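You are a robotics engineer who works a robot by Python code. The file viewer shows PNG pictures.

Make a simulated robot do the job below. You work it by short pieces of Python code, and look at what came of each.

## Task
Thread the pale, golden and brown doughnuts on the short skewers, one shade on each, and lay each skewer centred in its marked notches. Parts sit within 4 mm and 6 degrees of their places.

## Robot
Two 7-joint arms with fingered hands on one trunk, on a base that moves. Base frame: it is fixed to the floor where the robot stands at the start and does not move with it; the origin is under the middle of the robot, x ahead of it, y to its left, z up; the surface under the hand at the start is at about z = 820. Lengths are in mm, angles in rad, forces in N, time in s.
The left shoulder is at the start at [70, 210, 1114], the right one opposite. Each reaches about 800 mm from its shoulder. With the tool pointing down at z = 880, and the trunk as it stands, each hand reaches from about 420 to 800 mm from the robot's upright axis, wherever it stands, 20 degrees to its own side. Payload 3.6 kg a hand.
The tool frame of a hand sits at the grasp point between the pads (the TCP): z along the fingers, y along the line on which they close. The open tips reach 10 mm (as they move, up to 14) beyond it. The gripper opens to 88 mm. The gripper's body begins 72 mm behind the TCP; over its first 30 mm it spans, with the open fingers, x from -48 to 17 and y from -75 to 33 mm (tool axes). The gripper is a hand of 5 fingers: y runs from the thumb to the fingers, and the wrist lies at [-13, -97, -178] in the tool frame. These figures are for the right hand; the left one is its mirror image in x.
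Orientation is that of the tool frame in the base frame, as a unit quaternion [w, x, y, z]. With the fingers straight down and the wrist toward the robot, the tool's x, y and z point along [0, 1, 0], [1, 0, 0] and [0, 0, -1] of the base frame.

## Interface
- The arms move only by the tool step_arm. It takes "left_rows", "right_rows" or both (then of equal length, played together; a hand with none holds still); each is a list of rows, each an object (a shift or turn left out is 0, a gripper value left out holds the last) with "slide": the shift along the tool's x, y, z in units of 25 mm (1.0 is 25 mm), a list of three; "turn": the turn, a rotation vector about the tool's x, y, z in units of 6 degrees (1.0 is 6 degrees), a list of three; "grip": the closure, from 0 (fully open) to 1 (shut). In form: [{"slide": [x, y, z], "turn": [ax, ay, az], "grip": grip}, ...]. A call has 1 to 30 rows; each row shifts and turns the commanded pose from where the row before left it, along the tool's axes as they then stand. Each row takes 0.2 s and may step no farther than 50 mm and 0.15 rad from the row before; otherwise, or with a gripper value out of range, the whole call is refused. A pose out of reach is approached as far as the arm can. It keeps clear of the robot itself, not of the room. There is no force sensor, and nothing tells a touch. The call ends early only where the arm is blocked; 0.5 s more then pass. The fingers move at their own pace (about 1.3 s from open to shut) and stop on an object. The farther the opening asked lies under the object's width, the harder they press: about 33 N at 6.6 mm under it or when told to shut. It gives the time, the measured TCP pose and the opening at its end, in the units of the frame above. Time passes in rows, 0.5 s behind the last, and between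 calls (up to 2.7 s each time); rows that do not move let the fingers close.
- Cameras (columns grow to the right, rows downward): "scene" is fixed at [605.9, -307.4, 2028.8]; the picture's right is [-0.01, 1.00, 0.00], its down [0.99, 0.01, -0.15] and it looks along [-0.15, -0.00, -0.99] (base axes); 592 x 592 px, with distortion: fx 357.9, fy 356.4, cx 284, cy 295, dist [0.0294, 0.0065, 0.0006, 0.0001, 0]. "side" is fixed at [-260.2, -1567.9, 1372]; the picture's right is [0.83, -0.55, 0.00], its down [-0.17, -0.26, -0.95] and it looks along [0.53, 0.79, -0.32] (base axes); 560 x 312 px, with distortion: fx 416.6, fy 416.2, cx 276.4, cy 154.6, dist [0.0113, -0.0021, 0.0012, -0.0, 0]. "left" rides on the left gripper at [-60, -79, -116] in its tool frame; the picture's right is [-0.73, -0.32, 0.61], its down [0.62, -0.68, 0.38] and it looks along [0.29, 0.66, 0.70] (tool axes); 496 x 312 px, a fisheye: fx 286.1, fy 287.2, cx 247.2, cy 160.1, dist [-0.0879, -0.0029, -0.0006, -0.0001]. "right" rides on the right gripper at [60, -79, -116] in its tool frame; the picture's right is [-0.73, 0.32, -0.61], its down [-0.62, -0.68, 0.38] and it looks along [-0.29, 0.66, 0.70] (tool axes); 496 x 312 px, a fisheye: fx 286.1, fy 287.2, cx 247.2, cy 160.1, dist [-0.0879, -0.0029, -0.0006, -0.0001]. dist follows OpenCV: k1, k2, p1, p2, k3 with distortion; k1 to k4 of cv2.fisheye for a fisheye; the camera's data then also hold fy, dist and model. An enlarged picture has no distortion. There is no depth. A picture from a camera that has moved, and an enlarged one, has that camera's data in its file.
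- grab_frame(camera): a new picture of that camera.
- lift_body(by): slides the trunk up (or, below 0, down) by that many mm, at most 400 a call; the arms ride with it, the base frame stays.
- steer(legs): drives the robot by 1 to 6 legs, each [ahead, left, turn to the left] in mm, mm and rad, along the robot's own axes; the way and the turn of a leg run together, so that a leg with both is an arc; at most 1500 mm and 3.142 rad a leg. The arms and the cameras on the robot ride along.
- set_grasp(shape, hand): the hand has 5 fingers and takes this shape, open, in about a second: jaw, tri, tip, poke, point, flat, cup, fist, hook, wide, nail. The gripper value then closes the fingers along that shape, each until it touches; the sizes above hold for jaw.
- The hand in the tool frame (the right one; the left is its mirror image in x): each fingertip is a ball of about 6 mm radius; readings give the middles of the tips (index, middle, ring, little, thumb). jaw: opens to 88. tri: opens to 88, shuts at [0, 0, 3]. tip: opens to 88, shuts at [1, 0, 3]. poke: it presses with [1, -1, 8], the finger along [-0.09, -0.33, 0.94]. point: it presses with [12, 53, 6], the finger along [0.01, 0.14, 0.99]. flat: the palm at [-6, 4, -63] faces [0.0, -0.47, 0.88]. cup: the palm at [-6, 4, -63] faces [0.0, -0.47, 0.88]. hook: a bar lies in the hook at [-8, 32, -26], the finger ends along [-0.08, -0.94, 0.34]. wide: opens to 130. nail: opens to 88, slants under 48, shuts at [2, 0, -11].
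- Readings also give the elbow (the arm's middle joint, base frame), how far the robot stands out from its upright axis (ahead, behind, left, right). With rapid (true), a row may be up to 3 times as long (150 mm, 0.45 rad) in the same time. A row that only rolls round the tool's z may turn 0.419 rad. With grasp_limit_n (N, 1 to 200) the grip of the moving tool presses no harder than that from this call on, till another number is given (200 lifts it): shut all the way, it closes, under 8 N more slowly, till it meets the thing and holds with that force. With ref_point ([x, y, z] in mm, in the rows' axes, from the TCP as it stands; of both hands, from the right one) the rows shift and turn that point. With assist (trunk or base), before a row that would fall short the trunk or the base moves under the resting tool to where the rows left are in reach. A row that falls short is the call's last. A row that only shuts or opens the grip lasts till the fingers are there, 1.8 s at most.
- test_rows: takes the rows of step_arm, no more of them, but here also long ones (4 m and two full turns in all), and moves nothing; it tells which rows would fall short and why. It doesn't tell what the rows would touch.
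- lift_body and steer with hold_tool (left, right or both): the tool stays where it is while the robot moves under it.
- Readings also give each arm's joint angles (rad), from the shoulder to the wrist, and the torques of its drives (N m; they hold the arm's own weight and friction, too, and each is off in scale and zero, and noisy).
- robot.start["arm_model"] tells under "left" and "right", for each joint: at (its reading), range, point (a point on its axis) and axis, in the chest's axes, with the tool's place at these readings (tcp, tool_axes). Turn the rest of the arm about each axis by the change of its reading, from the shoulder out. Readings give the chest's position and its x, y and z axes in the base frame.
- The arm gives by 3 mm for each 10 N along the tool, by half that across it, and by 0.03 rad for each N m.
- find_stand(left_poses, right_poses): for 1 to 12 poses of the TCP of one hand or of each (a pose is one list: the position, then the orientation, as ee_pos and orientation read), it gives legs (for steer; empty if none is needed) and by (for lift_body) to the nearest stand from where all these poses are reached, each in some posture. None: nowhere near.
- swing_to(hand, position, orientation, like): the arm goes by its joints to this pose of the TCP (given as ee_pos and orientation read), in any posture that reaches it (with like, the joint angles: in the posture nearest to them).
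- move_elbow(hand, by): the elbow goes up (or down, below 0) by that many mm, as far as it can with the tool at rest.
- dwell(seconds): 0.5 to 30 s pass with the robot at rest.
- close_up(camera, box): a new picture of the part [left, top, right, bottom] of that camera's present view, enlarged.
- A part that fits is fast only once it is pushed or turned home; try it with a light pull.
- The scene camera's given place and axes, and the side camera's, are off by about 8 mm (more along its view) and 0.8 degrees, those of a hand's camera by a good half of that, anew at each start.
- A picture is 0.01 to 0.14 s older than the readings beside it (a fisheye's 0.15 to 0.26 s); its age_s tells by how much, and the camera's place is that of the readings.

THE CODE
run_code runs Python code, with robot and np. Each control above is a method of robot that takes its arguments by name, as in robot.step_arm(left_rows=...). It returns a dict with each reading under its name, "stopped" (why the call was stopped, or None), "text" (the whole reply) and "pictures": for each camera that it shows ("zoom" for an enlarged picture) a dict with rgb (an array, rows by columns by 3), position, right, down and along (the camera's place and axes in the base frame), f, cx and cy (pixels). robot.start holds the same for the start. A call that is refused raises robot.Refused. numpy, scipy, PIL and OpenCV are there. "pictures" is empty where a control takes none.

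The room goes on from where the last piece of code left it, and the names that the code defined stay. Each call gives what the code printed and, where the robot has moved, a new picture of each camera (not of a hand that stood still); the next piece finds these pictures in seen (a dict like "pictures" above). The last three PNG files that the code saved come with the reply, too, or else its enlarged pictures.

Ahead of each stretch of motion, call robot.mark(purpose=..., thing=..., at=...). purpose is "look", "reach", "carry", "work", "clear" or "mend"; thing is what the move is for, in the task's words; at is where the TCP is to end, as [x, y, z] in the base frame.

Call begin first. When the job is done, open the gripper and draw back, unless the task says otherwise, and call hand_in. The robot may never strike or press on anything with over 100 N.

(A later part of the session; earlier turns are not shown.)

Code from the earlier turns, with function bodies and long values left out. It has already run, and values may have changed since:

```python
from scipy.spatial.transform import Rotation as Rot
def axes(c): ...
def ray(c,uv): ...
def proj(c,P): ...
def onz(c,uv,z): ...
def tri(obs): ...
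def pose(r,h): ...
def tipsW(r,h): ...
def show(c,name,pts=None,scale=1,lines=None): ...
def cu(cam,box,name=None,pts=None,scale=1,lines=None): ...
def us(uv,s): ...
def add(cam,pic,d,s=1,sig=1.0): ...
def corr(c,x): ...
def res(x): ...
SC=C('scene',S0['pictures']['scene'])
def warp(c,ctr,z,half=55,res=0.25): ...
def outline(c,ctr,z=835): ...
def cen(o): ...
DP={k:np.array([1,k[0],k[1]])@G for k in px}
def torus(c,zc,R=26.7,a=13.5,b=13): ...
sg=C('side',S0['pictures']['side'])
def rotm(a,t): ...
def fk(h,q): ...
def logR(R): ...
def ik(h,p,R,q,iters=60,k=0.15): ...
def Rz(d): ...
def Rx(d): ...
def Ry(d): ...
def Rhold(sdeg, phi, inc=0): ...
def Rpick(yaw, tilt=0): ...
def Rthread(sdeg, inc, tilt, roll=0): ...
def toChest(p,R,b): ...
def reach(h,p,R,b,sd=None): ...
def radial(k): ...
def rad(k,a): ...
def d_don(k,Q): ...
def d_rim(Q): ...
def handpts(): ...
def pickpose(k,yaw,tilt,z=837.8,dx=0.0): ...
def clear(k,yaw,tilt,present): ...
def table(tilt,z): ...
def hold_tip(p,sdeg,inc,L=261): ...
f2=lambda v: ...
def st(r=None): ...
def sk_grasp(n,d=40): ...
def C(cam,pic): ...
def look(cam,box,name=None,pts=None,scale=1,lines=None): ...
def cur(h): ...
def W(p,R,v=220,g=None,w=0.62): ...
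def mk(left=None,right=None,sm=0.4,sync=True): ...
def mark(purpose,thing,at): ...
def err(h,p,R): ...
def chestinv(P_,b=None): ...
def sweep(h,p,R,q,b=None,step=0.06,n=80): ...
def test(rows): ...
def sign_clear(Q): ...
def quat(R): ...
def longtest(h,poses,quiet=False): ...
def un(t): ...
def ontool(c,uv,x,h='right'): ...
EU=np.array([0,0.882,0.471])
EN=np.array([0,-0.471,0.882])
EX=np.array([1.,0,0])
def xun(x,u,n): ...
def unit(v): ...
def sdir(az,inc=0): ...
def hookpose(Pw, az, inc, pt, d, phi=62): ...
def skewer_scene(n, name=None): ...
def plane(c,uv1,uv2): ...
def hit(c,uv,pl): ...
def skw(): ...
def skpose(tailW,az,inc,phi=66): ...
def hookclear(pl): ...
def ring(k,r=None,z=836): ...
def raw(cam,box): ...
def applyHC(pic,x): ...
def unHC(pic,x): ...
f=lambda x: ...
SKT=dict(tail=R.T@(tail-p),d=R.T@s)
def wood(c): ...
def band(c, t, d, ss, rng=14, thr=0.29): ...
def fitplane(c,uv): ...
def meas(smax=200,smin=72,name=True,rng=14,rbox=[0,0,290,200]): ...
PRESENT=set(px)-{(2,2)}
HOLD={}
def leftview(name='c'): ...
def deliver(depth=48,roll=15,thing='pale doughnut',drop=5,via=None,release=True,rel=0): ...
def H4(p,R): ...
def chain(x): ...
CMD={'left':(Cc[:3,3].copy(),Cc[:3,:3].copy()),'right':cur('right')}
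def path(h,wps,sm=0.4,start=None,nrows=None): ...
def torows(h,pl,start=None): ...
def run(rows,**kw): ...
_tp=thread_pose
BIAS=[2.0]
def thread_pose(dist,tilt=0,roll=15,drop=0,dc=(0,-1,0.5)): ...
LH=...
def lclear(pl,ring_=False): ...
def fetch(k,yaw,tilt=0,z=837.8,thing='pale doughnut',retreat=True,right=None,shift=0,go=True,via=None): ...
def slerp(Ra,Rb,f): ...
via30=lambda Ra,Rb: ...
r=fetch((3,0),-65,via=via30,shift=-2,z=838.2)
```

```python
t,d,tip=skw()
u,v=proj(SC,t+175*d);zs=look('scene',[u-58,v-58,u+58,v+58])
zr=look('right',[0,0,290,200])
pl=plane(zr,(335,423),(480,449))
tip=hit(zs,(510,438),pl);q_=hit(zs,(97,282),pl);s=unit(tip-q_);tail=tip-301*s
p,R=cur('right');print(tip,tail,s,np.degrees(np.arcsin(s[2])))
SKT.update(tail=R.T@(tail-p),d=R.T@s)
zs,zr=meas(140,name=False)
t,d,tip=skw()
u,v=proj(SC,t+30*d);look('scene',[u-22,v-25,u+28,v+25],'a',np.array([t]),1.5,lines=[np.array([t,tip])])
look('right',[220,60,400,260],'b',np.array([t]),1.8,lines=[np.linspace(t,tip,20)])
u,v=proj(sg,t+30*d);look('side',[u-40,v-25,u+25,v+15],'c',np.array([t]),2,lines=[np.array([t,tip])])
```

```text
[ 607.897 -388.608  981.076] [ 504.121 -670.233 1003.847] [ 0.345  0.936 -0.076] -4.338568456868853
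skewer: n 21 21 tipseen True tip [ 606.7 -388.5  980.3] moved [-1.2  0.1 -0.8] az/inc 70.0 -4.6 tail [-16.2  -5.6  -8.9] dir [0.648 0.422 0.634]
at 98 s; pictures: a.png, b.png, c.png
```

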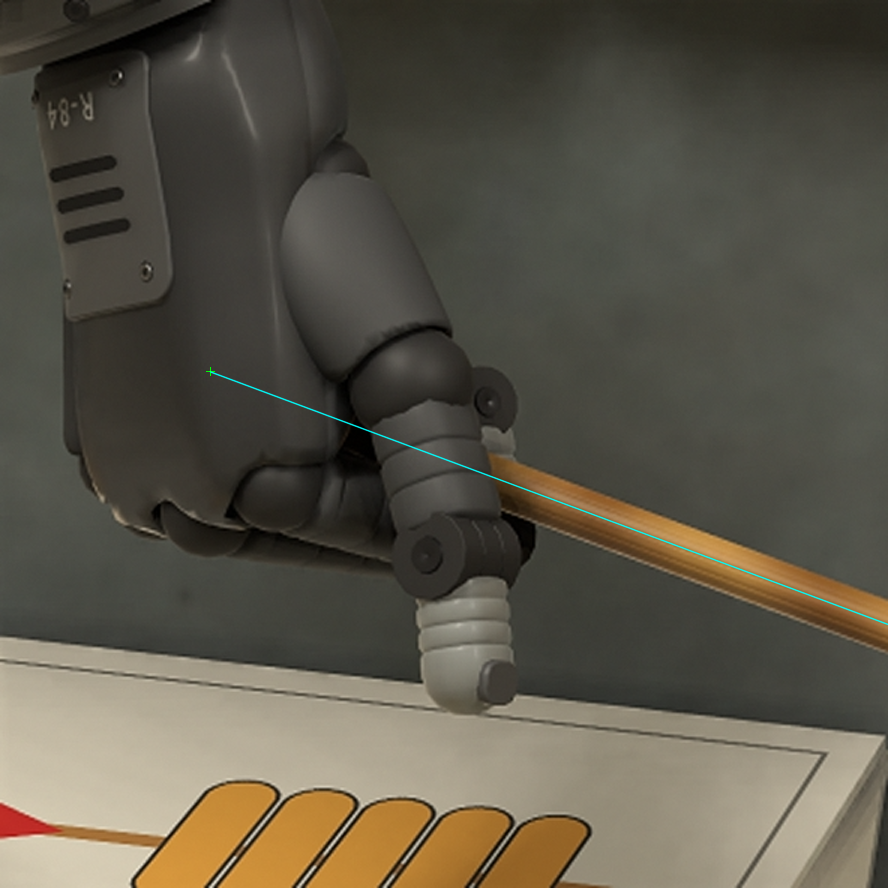

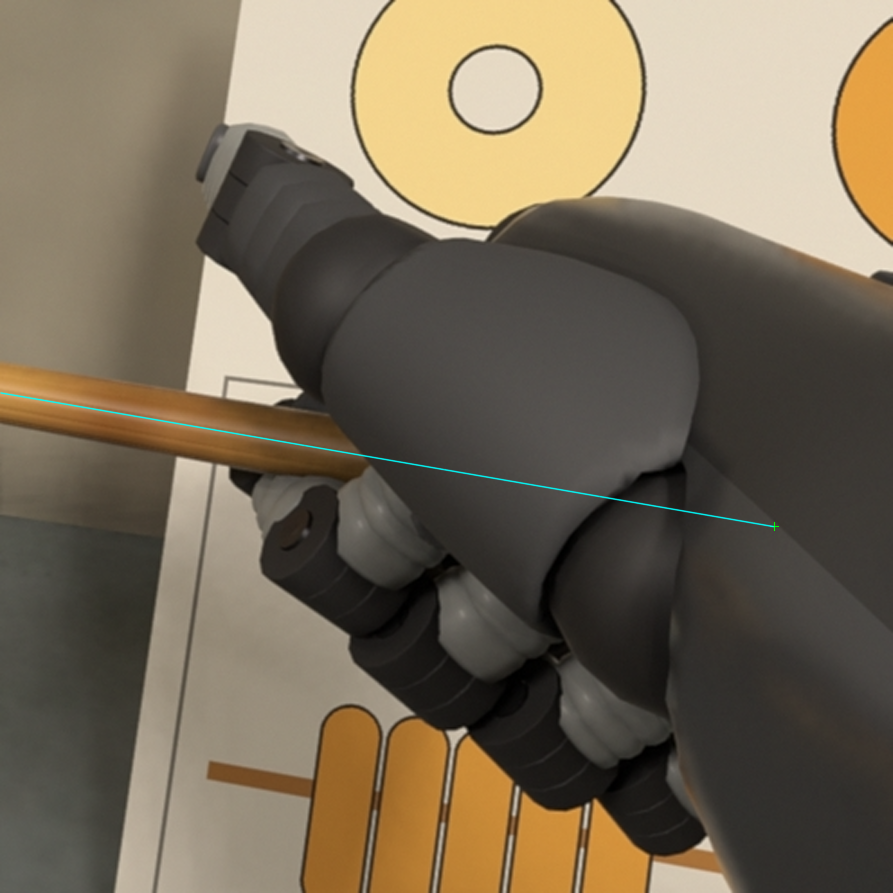

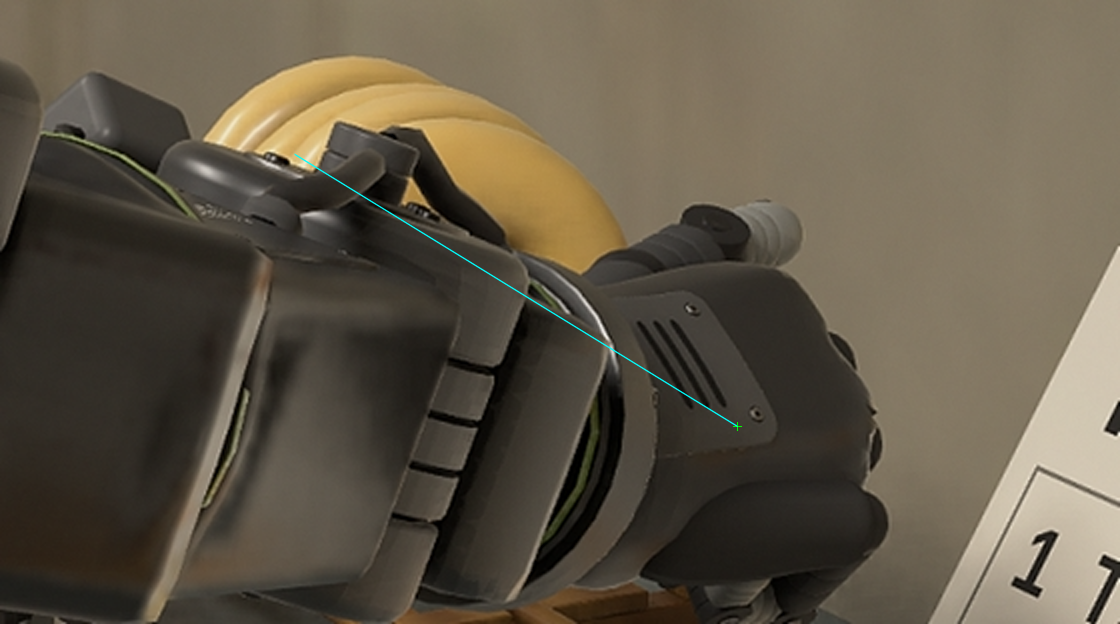

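```python
def turn_about(h,pivot,Rw,shift=(0,0,0)):
    p,R=CMD[h];return pivot+Rw@(p-pivot)+np.array(shift,float),Rw@R
t,d,tip=skw();piv=t+37*d
axh=unit(np.cross(d,[0,0,1]))
Pn,Rn=turn_about('right',piv,Rz(16)@rotm(axh,np.radians(12)))
rows=mk(right=[W(Pn,Rn,v=40,w=0.2)],sm=0.8)
if test(rows):
    mark('mend','skewer',Pn)
    r=run(rows,grasp_limit_n=200);err('right',Pn,Rn);print(np.array([un(t) for t in r['right_fingertips']]).round(1).tolist());print(r['left_fingertips'])
    zs,zr=meas(140,rng=18);leftview()
```

```text
13 rows: {'every row is in reach': ''}
t 103.4 stopped None
  left [539.3, -314.8, 838.2] [-0.002, 0.976, 0.217, 0.0] open 74.6 q [1.306, 0.602, -1.656, 1.552, 1.485, -0.7, -0.22]
  right [522.6, -604.2, 967.5] [-0.214, 0.569, 0.662, 0.439] open 0.2 q [0.6, 1.335, -0.939, 1.88, -0.175, 0.201, 2.335]
  right error [ 0.5 -1.6 -1.6] [ 0.3  -0.14  0.15]
[[7.4, -0.2, 10.2], [-8.4, -2.6, 8.4], [-22.7, -7.5, 4.4], [-37.0, -7.4, 1.4], [32.8, 48.7, 4.8]]
[[-4.9, 41.9, 3.9], [10.7, 40.8, 3.7], [22.5, 38.1, -0.6], [35.7, 37.8, -10.8], [-0.5, -43.1, 3.3]]
skewer: n 21 21 tipseen True tip [ 532.9 -373.8 1038.3] moved [-0.3  2.6  3.2] az/inc 86.2 8.2 tail [-13.7  -5.4  -6.9] dir [0.653 0.424 0.627]
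at 104 s; pictures: scene, right, left, side, a.png, b.png, c.png
```

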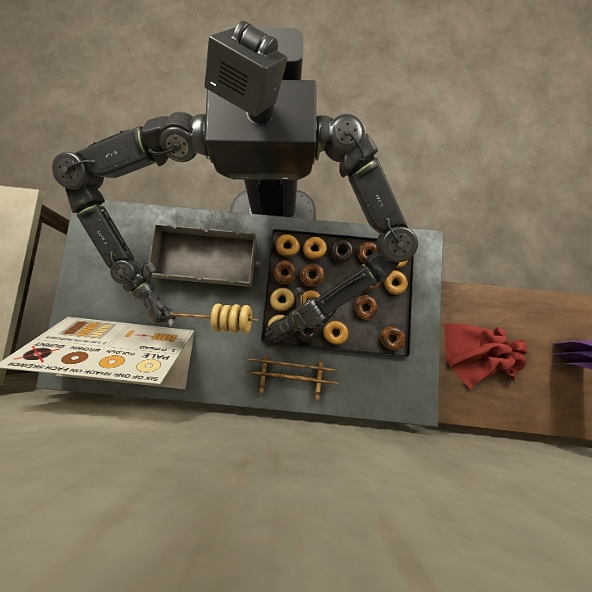

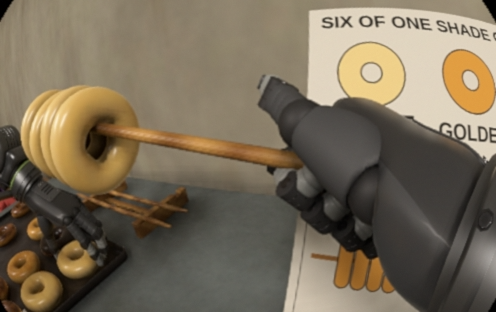

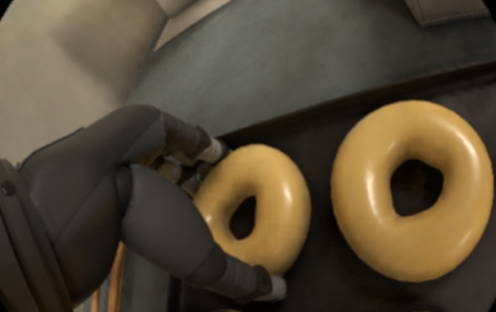

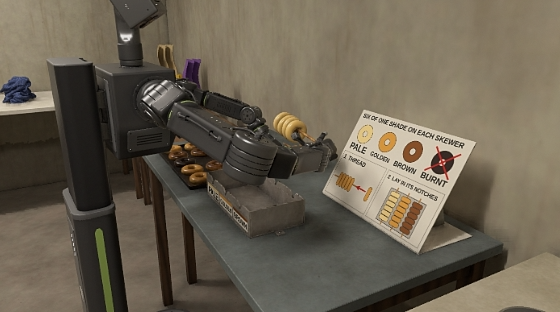

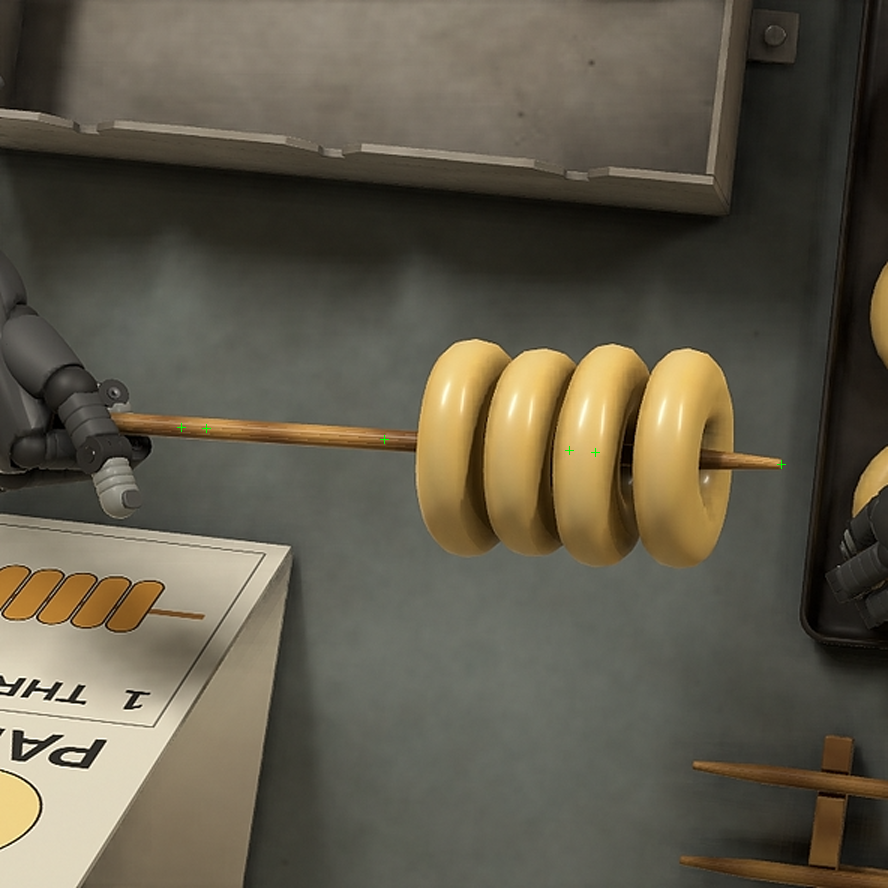

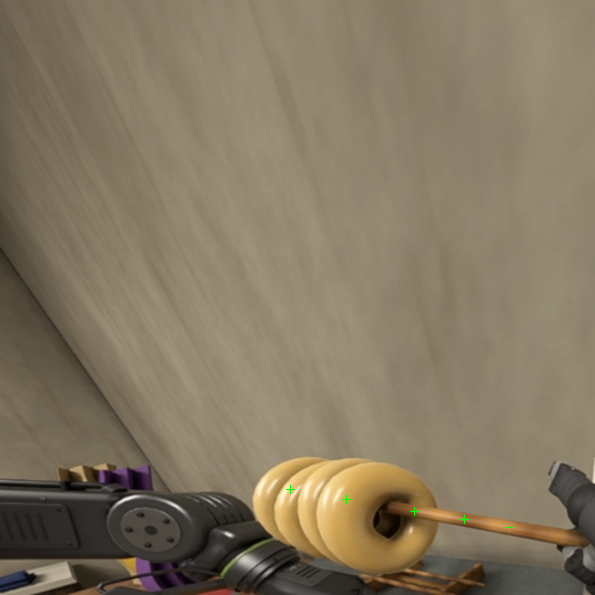

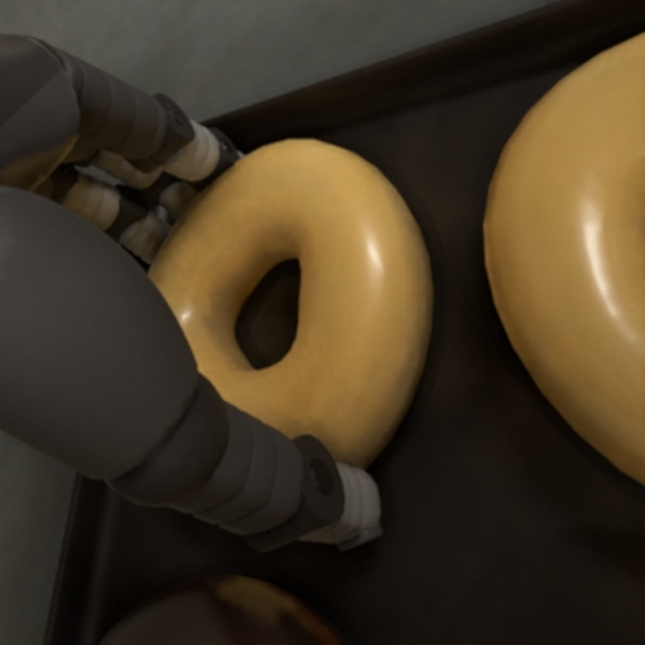

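```python
BIAS[0]=0
dc=np.array([1.0,0,1.0]);p,R=CMD['left'];tp=lambda dist,dr=0:thread_pose(dist,0,15,dr,dc)
w=[W(p+[0,0,42],R,v=160),W([545,-290,965],slerp(R,tp(72)[1],0.5),w=0.7),W(*tp(68),v=230,w=0.7),W(*tp(20),v=130),W(*tp(-12,-1),v=70),W(*tp(-28,-9),v=50),W(*tp(-44,-15),v=45)]
print(lclear(path('left',w),True))
rows=mk(left=w)
if test(rows):
    mark('mend','pale doughnut',tp(-44,-15)[0])
    r=run(rows,grasp_limit_n=10);err('left',*tp(-44,-15));print(np.array([un(t) for t in r['right_fingertips']]).round(1).tolist());print(r['left_fingertips'],r['right_elbow'])
    zs,zr=meas(122,rng=18);leftview()
```

```text
[81, 68, 62, 66, 66, 69, 67, 70, 62, 54, 51, 55, 64, 66, 55, 43, 30, 18, 7, 0, 0, 0, 0]
23 rows: {'every row is in reach': ''}
t 108.6 stopped None
  left [526.5, -418.0, 1047.4] [0.507, 0.614, 0.441, -0.415] open 76.4 q [1.068, 0.684, -1.347, 1.848, 2.409, 0.117, 0.037]
  right [522.9, -604.6, 967.4] [-0.214, 0.567, 0.661, 0.442] open 0.2 q [0.593, 1.333, -0.932, 1.878, -0.169, 0.204, 2.33]
  left error [-3.1  1.4 -1.5] [-0.42  0.02  0.15]
[[6.9, -0.2, 9.5], [-7.8, -2.6, 7.3], [-22.7, -7.5, 4.4], [-37.0, -7.4, 1.4], [32.8, 48.7, 4.8]]
[[-5.1, 43.4, 3.9], [10.7, 40.8, 3.7], [22.5, 38.1, -0.6], [35.7, 37.8, -10.8], [-0.5, -43.1, 3.3]] [133.3, -865.9, 1096.9]
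skewer: n 17 15 tipseen True tip [ 531.4 -376.5 1045.4] moved [-1.4 -1.9  5.9] az/inc 86.4 9.8 tail [-14.4  -6.   -7.3] dir [0.668 0.421 0.613]
at 109 s; pictures: scene, left, side, a.png, b.png, c.png
```

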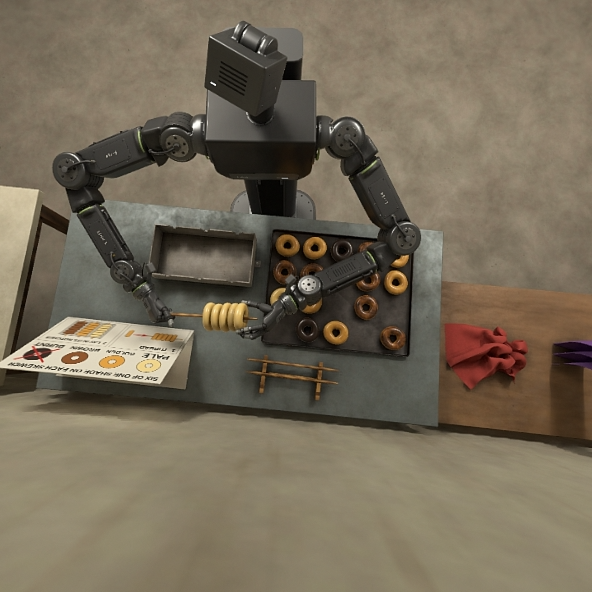

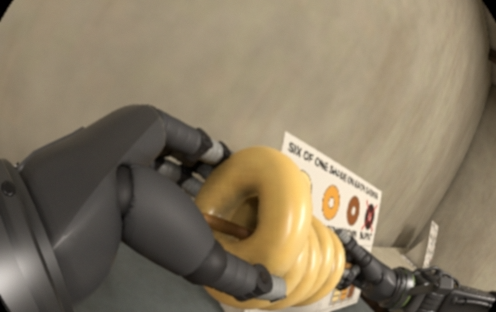

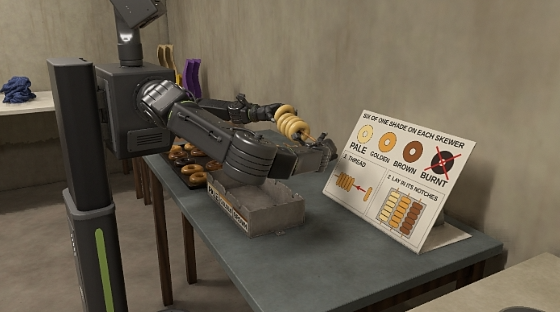

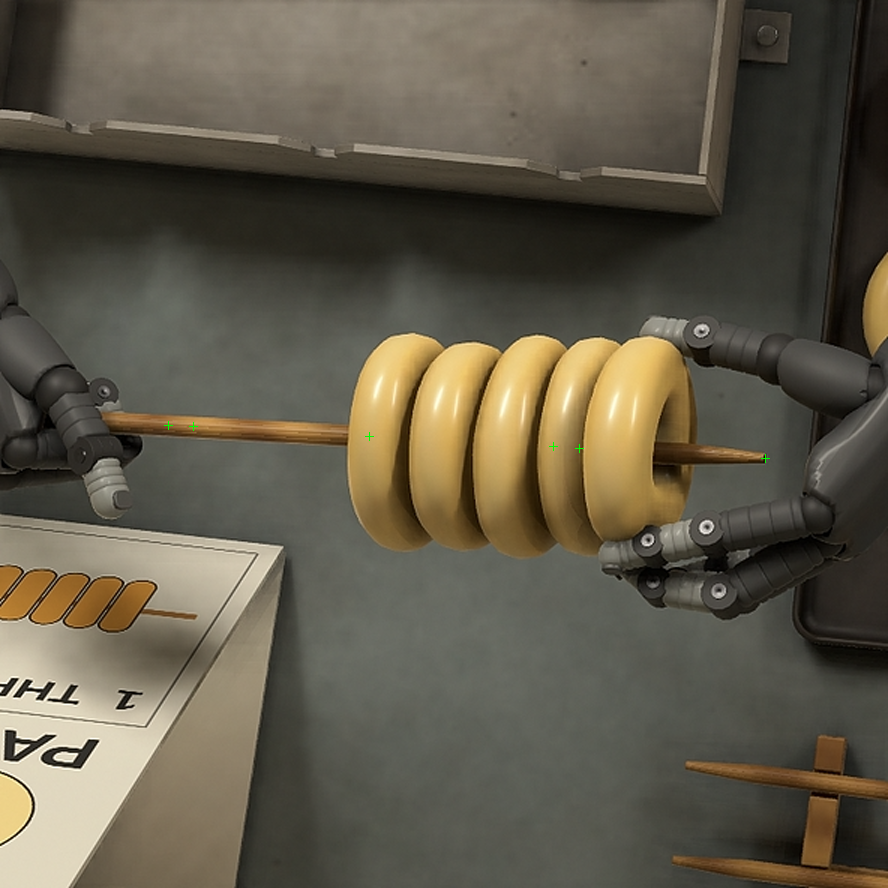

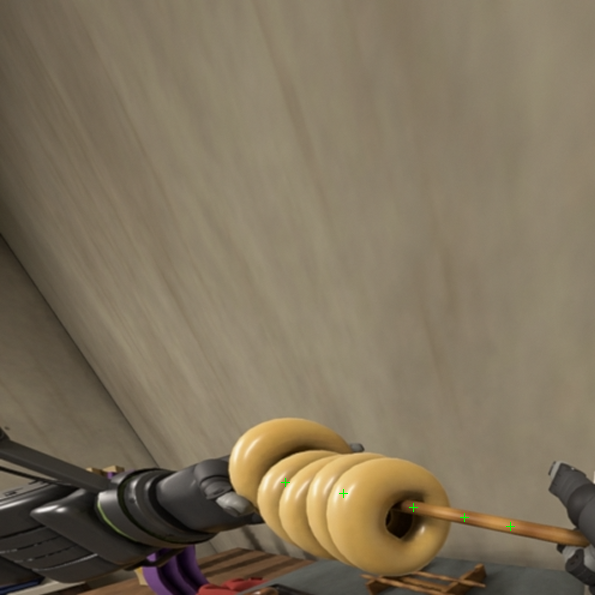

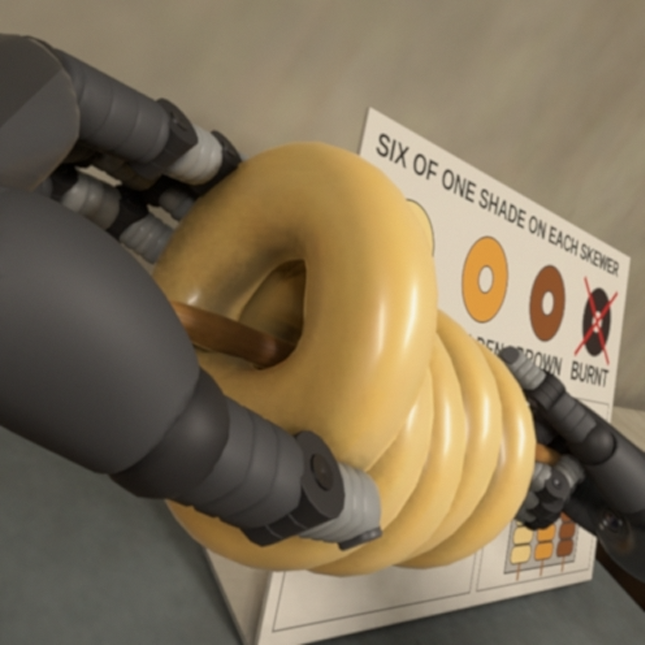

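```python
t,d,tip=skw();az=np.degrees(np.arctan2(d[1],d[0]));inc=np.degrees(np.arcsin(d[2]))
p,R=CMD['right'];pm,Rm=cur('right')
X33=t+33*d;print('now at index',un(Rm.T@(X33-pm)))
V=xun(6.5,20,19);DL=0.93*EX+0.257*EU+0.257*EN
pA=X33-R@xun(7.5,18,19)
pB,RB=hookpose(X33,az,inc,V,DL,76)
a=path('right',[W(pA,R,v=15)],sm=0.2,nrows=5);a=[(p_,R_,0.8) for p_,R_,_ in a]
b=path('right',[W(pB,RB,v=30,w=0.3)],sm=0.4,start=(pA,R))
print(hookclear(a+b),pA-p,np.degrees(logR(RB@R.T)))
rows={'right_rows':torows('right',a+b)}
if test(rows):
    mark('mend','skewer',pB)
    r=run(rows,grasp_limit_n=200);err('right',pB,RB);print(np.array([un(t) for t in r['right_fingertips']]).round(1).tolist());print(r['left_fingertips'])
    pm,Rm=cur('right');SKT.update(tail=Rm.T@(t-pm),d=Rm.T@d)
    zs,zr=meas(122,rng=18)
    t,d,tip=skw();look('right',[220,60,400,260],'c',np.array([t]),1.8,lines=[np.linspace(t,tip,20)])
```

```text
now at index [ 7.686  7.807 12.859]
('sign', np.float64(66.0), 'zmin', np.float64(954.0)) [-7.493 -9.846  1.961] [-25.686   2.462  -6.968]
16 rows: {'every row is in reach': ''}
t 113.7 stopped None
  left [526.5, -418.0, 1047.2] [0.506, 0.614, 0.441, -0.415] open 72.4 q [1.073, 0.684, -1.349, 1.85, 2.435, 0.119, 0.016]
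  right [512.9, -628.4, 962.8] [-0.067, 0.652, 0.702, 0.278] open 7.9 q [1.93, 1.419, -2.257, 2.087, 0.695, -0.276, 1.395]
  right error [-0.7 -0.4  0.5] [-0.21  0.01 -0.12]
[[7.5, 12.0, 22.0], [-7.8, 13.1, 23.7], [-22.9, 8.4, 22.7], [-37.4, 3.1, 16.2], [40.4, 44.6, 7.5]]
[[-4.9, 41.8, 3.6], [9.4, 41.1, 3.8], [22.5, 38.1, -0.6], [35.7, 37.8, -10.8], [1.5, -42.0, 3.4]]
skewer: n 17 15 tipseen True tip [ 531.3 -382.4 1041.7] moved [-0.1 -5.9 -3.7] az/inc 86.5 8.3 tail [-29.   10.6   4.6] dir [0.925 0.258 0.278]
at 114 s; pictures: scene, right, left, side, a.png, b.png, c.png
```

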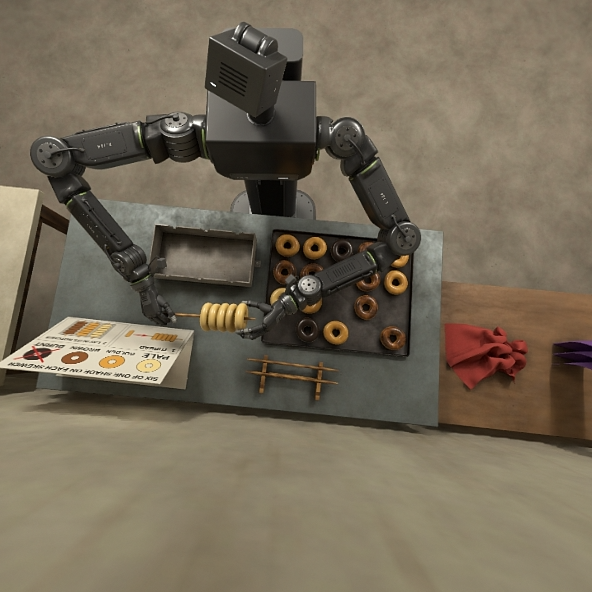

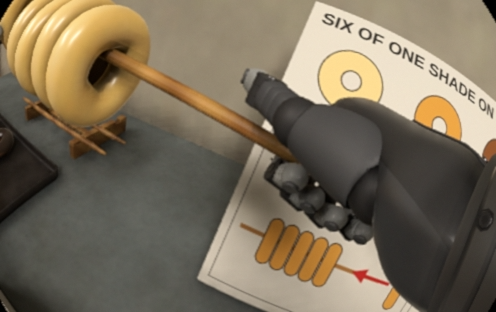

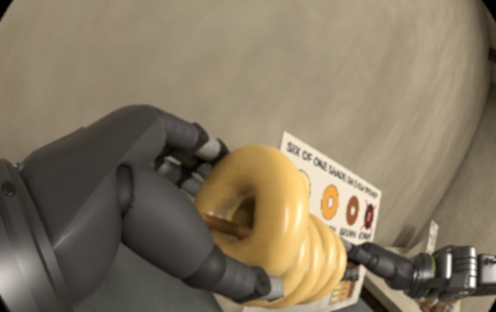

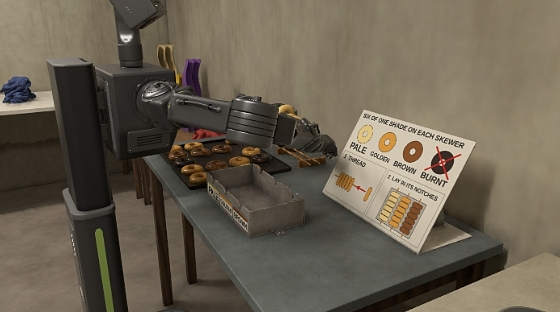

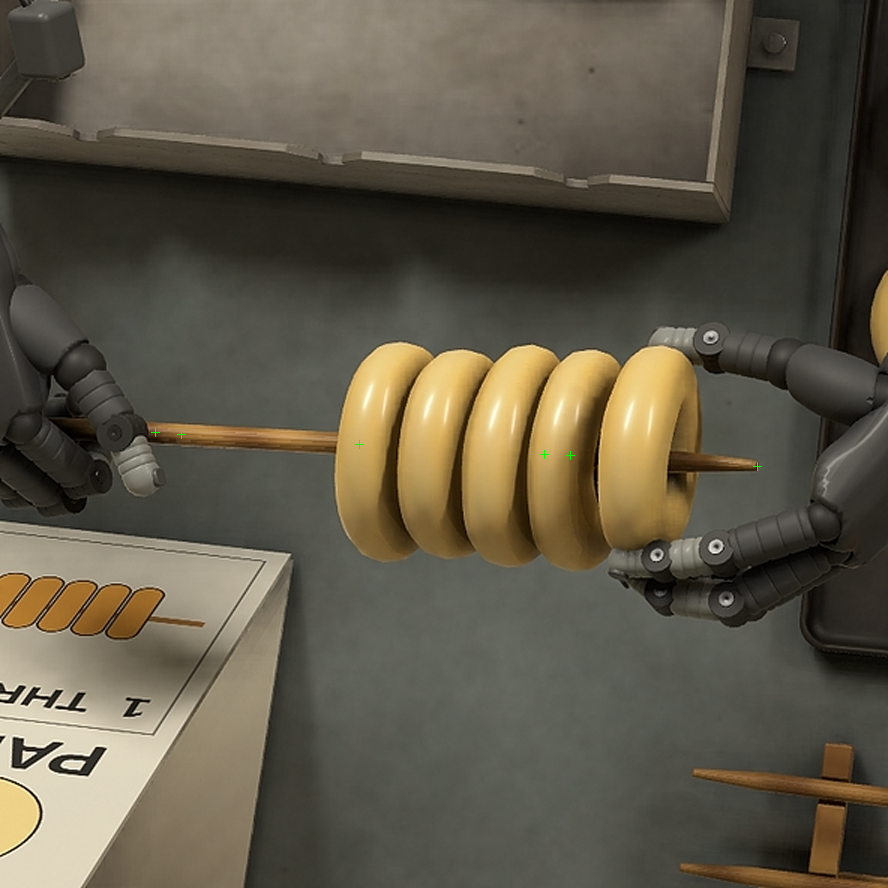

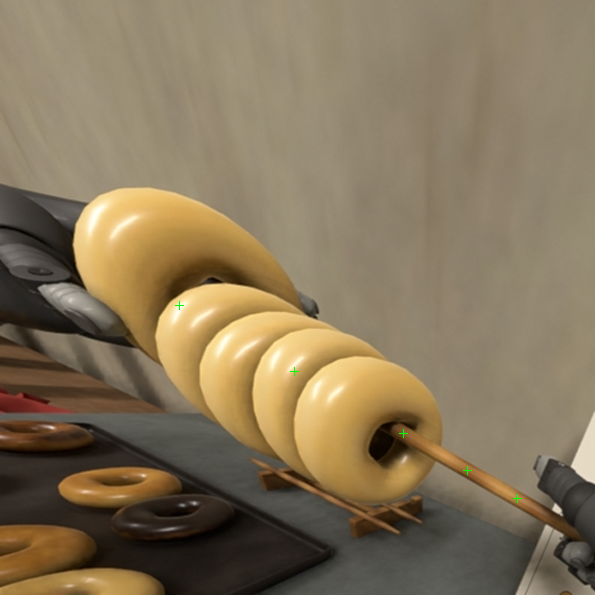

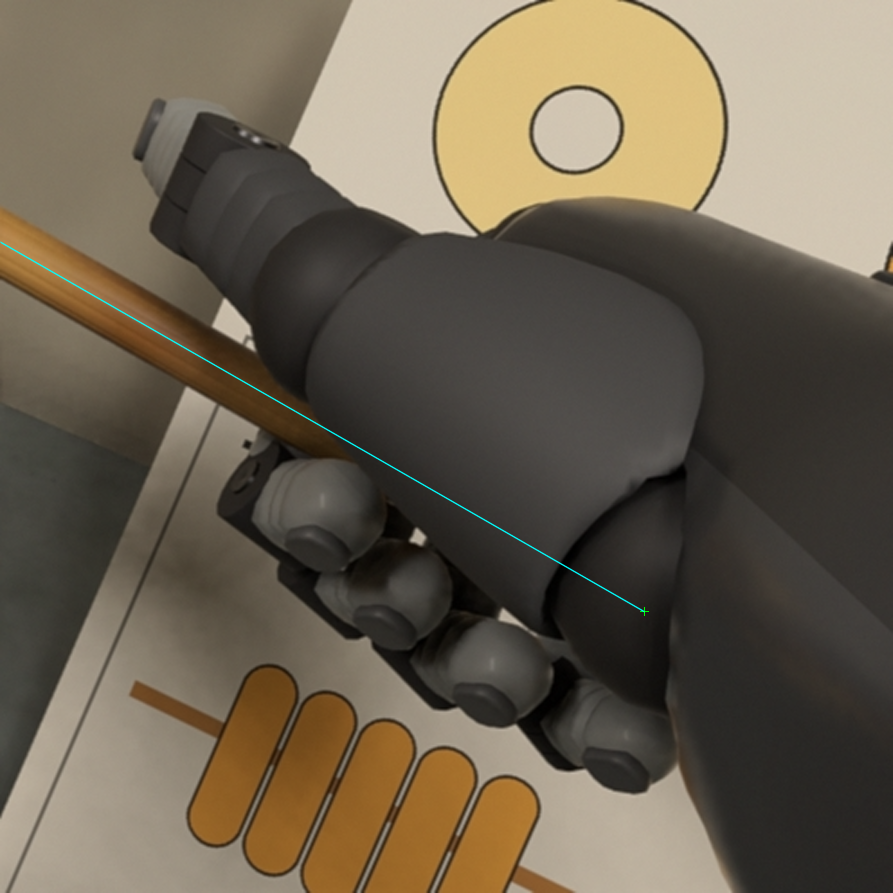

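```python
t,d,tip=skw();az=np.degrees(np.arctan2(d[1],d[0]));inc=np.degrees(np.arcsin(d[2]))
V=xun(6.5,20.5,15.5);DL=0.955*EX+0.235*EU+0.18*EN
w=[W(*hookpose(t+40*d,az,inc,V,DL,72),v=20,w=0.2),W(*hookpose(t+52*d,az,inc,V,DL,68),v=20,w=0.2)]
rows=mk(right=w,sm=0.3)
if test(rows):
    mark('mend','skewer',w[-1]['p'])
    r=run(rows,grasp_limit_n=200);err('right',w[-1]['p'],w[-1]['R']);print(np.array([un(t) for t in r['right_fingertips']]).round(1).tolist());print(r['left_fingertips'])
    pm,Rm=cur('right');SKT.update(tail=Rm.T@(t-pm),d=Rm.T@d)
    zs,zr=meas(122,smin=90,rng=18)
    t,d,tip=skw();u,v=proj(sg,t+10*d);look('side',[u-30,v-20,u+25,v+15],'c',np.array([t]),2,lines=[np.array([t,tip])])
```

```text
8 rows: {'every row is in reach': ''}
t 115.7 stopped None
  left [526.5, -417.9, 1047.2] [0.506, 0.614, 0.441, -0.415] open 72.8 q [1.075, 0.686, -1.349, 1.852, 2.435, 0.119, 0.016]
  right [519.4, -619.5, 963.2] [0.017, 0.646, 0.709, 0.282] open 8.0 q [1.738, 1.403, -2.087, 2.159, 0.197, -0.421, 1.737]
  right error [ 0.   0.2 -0.6] [ 0.31 -0.02  0.09]
[[5.6, 12.3, 22.3], [-7.8, 13.1, 23.7], [-22.9, 8.4, 22.7], [-37.4, 3.1, 16.2], [40.4, 44.6, 7.5]]
[[-4.9, 41.8, 3.6], [9.4, 41.1, 3.8], [22.5, 38.1, -0.6], [35.7, 37.8, -10.8], [0.7, -42.1, 1.8]]
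skewer: n 11 9 tipseen True tip [ 531.  -382.3 1043.2] moved [-0.2  0.1  1.5] az/inc 86.6 9.0 tail [-43.    8.5   7.3] dir [0.956 0.235 0.174]
at 116 s; pictures: scene, right, side, a.png, b.png, c.png
```

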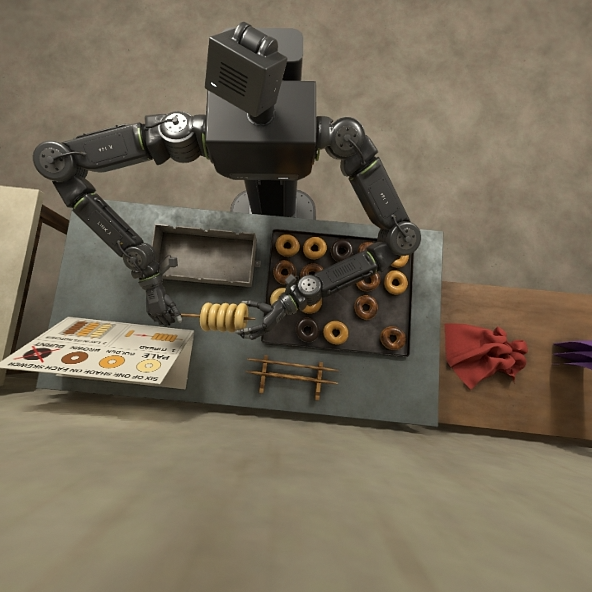

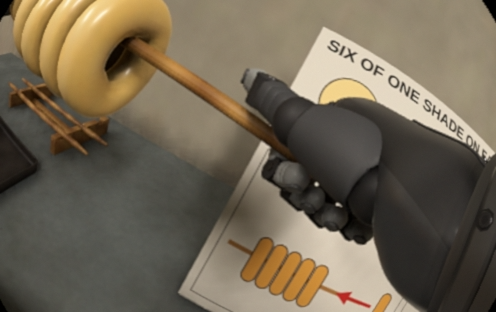

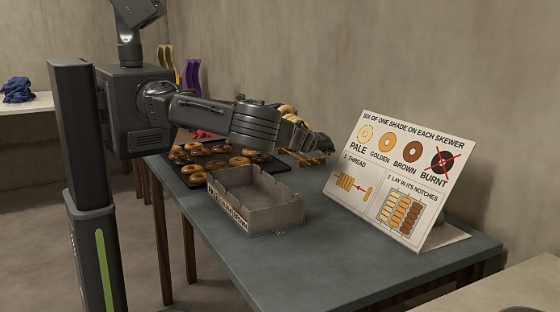

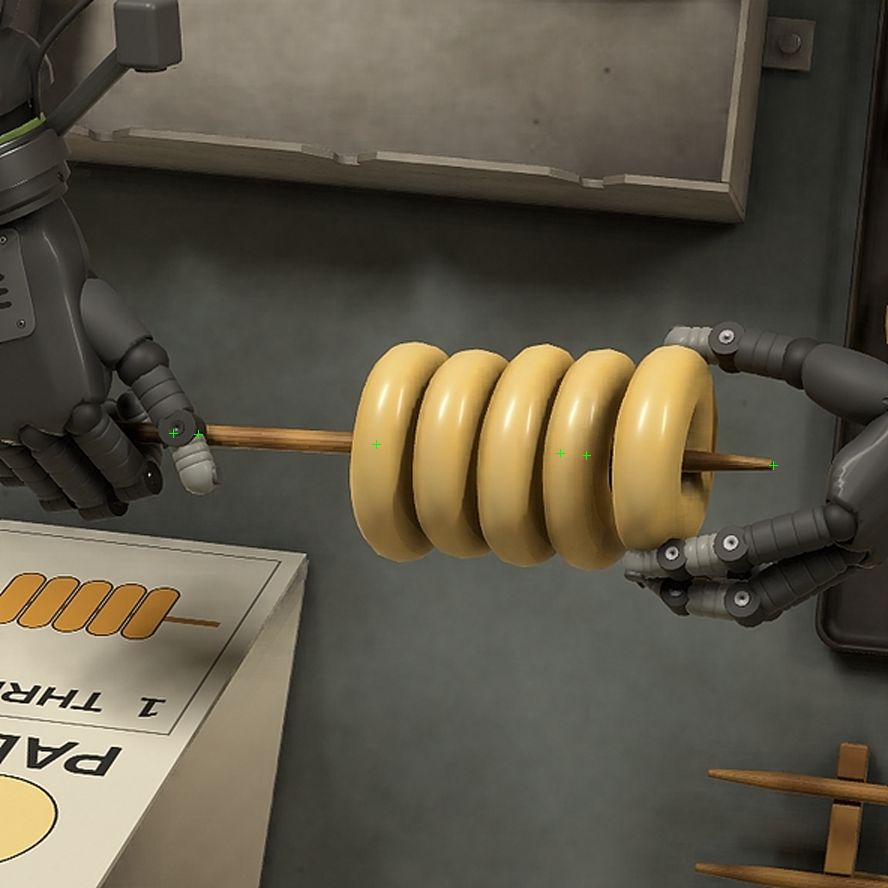

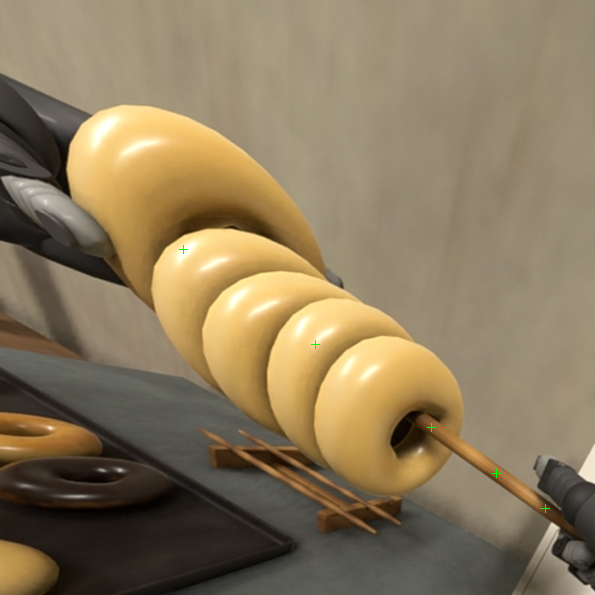

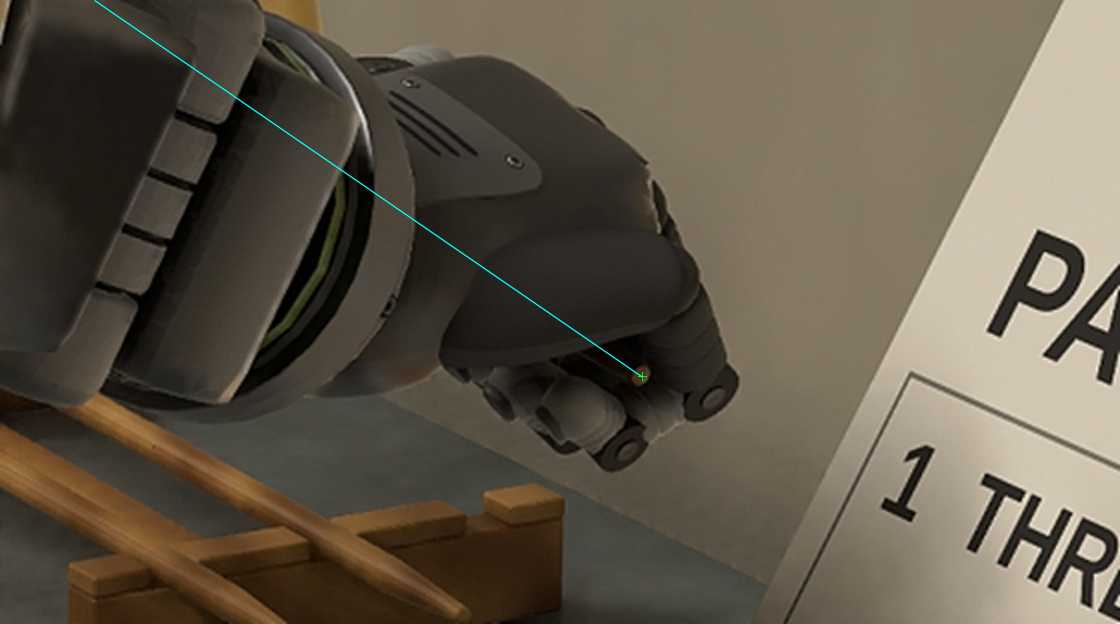

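```python
t,d,tip=skw();az=np.degrees(np.arctan2(d[1],d[0]));inc=np.degrees(np.arcsin(d[2]))
X=t+52*d;Xl=t+265*d
X2=X+[0,0,-14];d2=unit(Xl-X2);X2=Xl-213*d2
w=[W(*hookpose(X,az,inc,xun(6.5,17,14.5),0.955*EX+0.2*EU+0.21*EN,64),v=8,w=0.2,g=1.0),
   W(*hookpose(X2,az,np.degrees(np.arcsin(d2[2])),xun(6.5,13.5,13),0.95*EX+0.16*EU+0.27*EN,45),v=25,w=0.25,g=1.0)]
rows=mk(right=w,sm=0.4)
if test(rows):
    mark('mend','skewer',w[-1]['p'])
    r=run(rows,grasp_limit_n=200);err('right',w[-1]['p'],w[-1]['R']);print(np.array([un(t) for t in r['right_fingertips']]).round(1).tolist());print(r['left_fingertips'],r['right_elbow'])
    pm,Rm=cur('right');SKT.update(tail=Rm.T@(X2-52*d2-pm),d=Rm.T@d2)
    zs,zr=meas(122,smin=90,rng=18)
    t,d,tip=skw();u,v=proj(sg,t+10*d);look('side',[u-30,v-20,u+25,v+15],'c',np.array([t]),2,lines=[np.array([t,tip])])
```

```text
14 rows: {'every row is in reach': ''}
t 119.1 stopped None
  left [526.6, -417.9, 1047.2] [0.506, 0.614, 0.441, -0.415] open 74.0 q [1.075, 0.684, -1.349, 1.852, 2.435, 0.119, 0.016]
  right [543.0, -610.6, 956.1] [0.119, 0.628, 0.626, 0.447] open 0.2 q [1.26, 1.295, -1.857, 2.089, -0.86, -0.78, 2.632]
  right error [-0.3  0.2  0.6] [0.17 0.2  0.03]
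[[7.0, 0.4, 9.4], [-8.2, -2.2, 7.7], [-23.3, -4.2, 6.3], [-37.2, -1.6, 7.5], [34.4, 48.3, 4.2]]
[[-4.9, 41.8, 3.6], [9.4, 41.1, 3.8], [22.5, 38.1, -0.6], [35.7, 37.8, -10.8], [-0.3, -41.6, 2.3]] [169.8, -860.4, 1120.0]
skewer: n 11 9 tipseen True tip [ 531.6 -384.2 1047.3] moved [ 0.6 -1.4  1.8] az/inc 85.5 13.2 tail [-43.    0.   -1.5] dir [0.946 0.18  0.269]
at 119 s; pictures: scene, right, side, a.png, b.png, c.png
```

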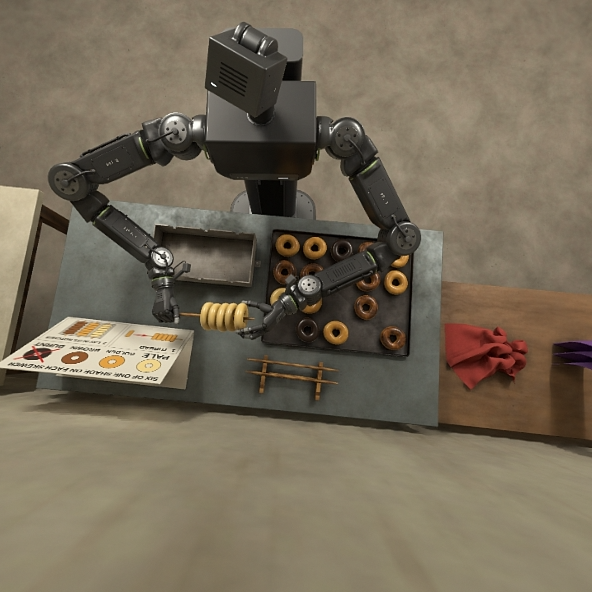

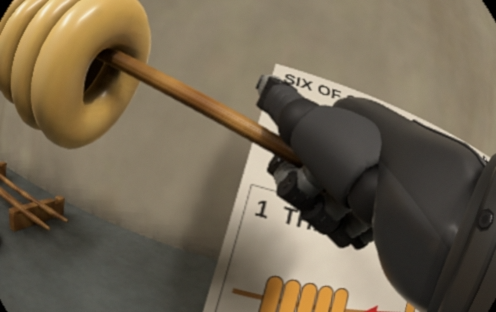

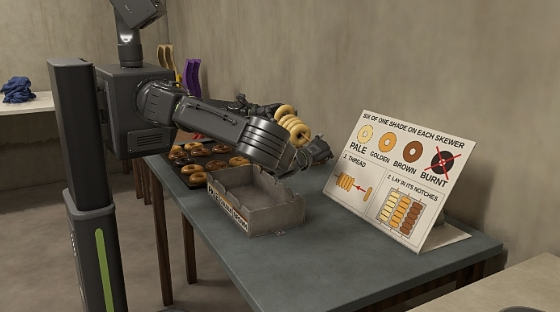

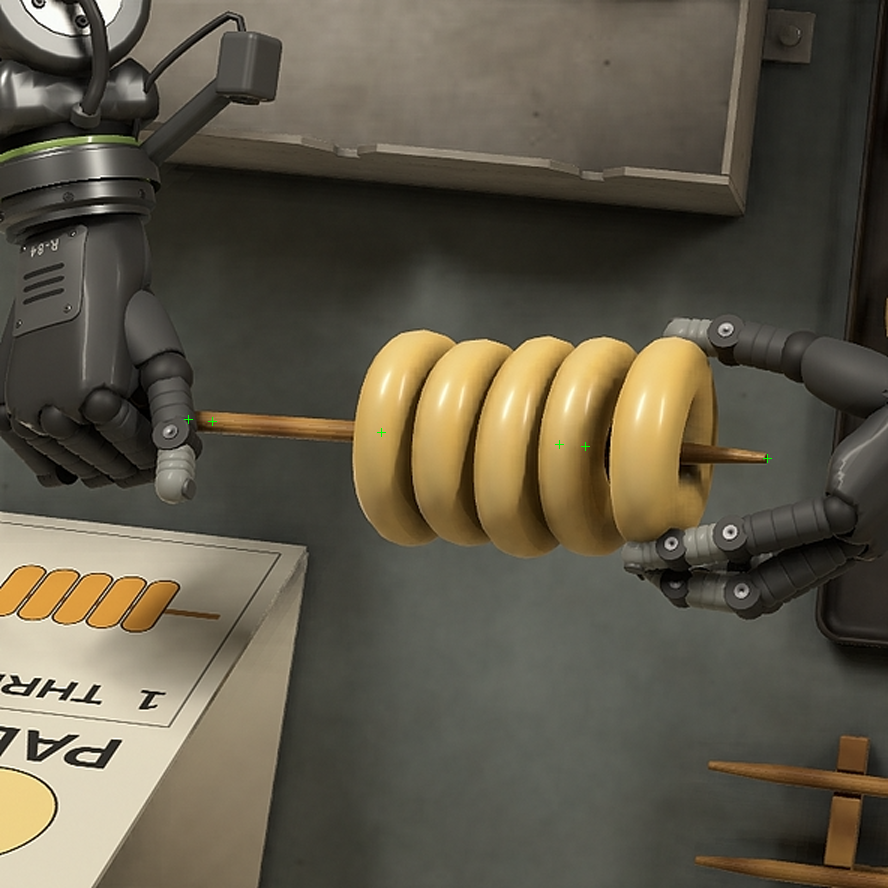

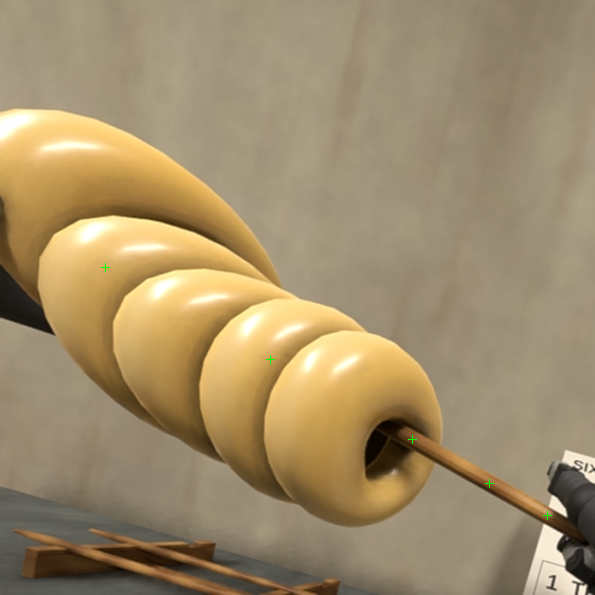

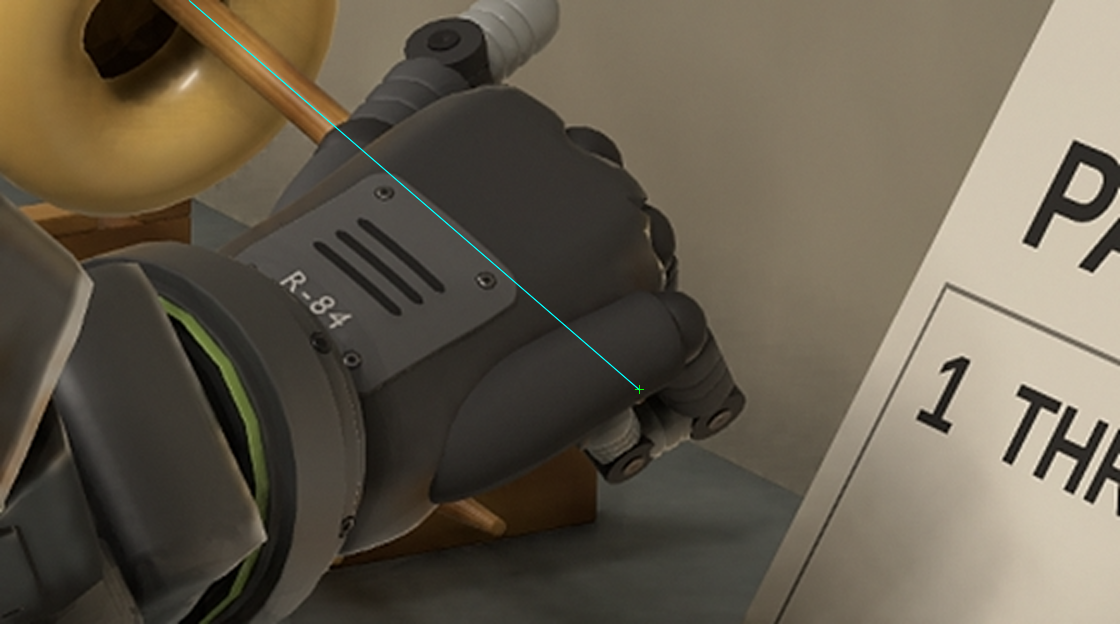

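```python
w=[W(*tp(-40,0),v=30),W(*tp(-50,10),v=30)]
rows=mk(left=w,sm=0.3)
if test(rows):
    mark('carry','pale doughnut',w[-1]['p'])
    r=run(rows,grasp_limit_n=10);err('left',w[-1]['p'],w[-1]['R']);print(np.array([un(t) for t in r['right_fingertips']]).round(1).tolist())
    zs,zr=meas(115,smin=90,rng=18);leftview()
    t,d,tip=skw();p,R=cur('left');print('skewer in left tool',R.T@(tip-50*d-p))
```

```text
6 rows: {'every row is in reach': ''}
t 120.9 stopped None
  left [528.0, -429.0, 1025.8] [0.477, 0.639, 0.452, -0.399] open 73.9 q [1.168, 0.665, -1.482, 1.826, 2.461, 0.14, -0.002]
  right [543.0, -610.3, 955.8] [0.121, 0.627, 0.627, 0.446] open 0.2 q [1.26, 1.293, -1.859, 2.089, -0.859, -0.78, 2.627]
  left error [ 0.3  0.6 -1.5] [-0.15  0.19 -0.06]
[[7.4, 0.0, 9.6], [-8.2, -2.2, 7.7], [-23.6, -6.1, 5.4], [-36.9, -3.0, 6.5], [32.5, 47.4, 3.5]]
skewer: n 9 7 tipseen True tip [ 530.4 -381.6 1027. ] moved [ -0.9   1.9 -18.9] az/inc 85.8 8.9 tail [-44.4   0.7  -3.9] dir [0.931 0.152 0.331]
skewer in left tool [ 5.524 -2.568  3.353]
at 121 s; pictures: scene, left, side, a.png, b.png, c.png
```

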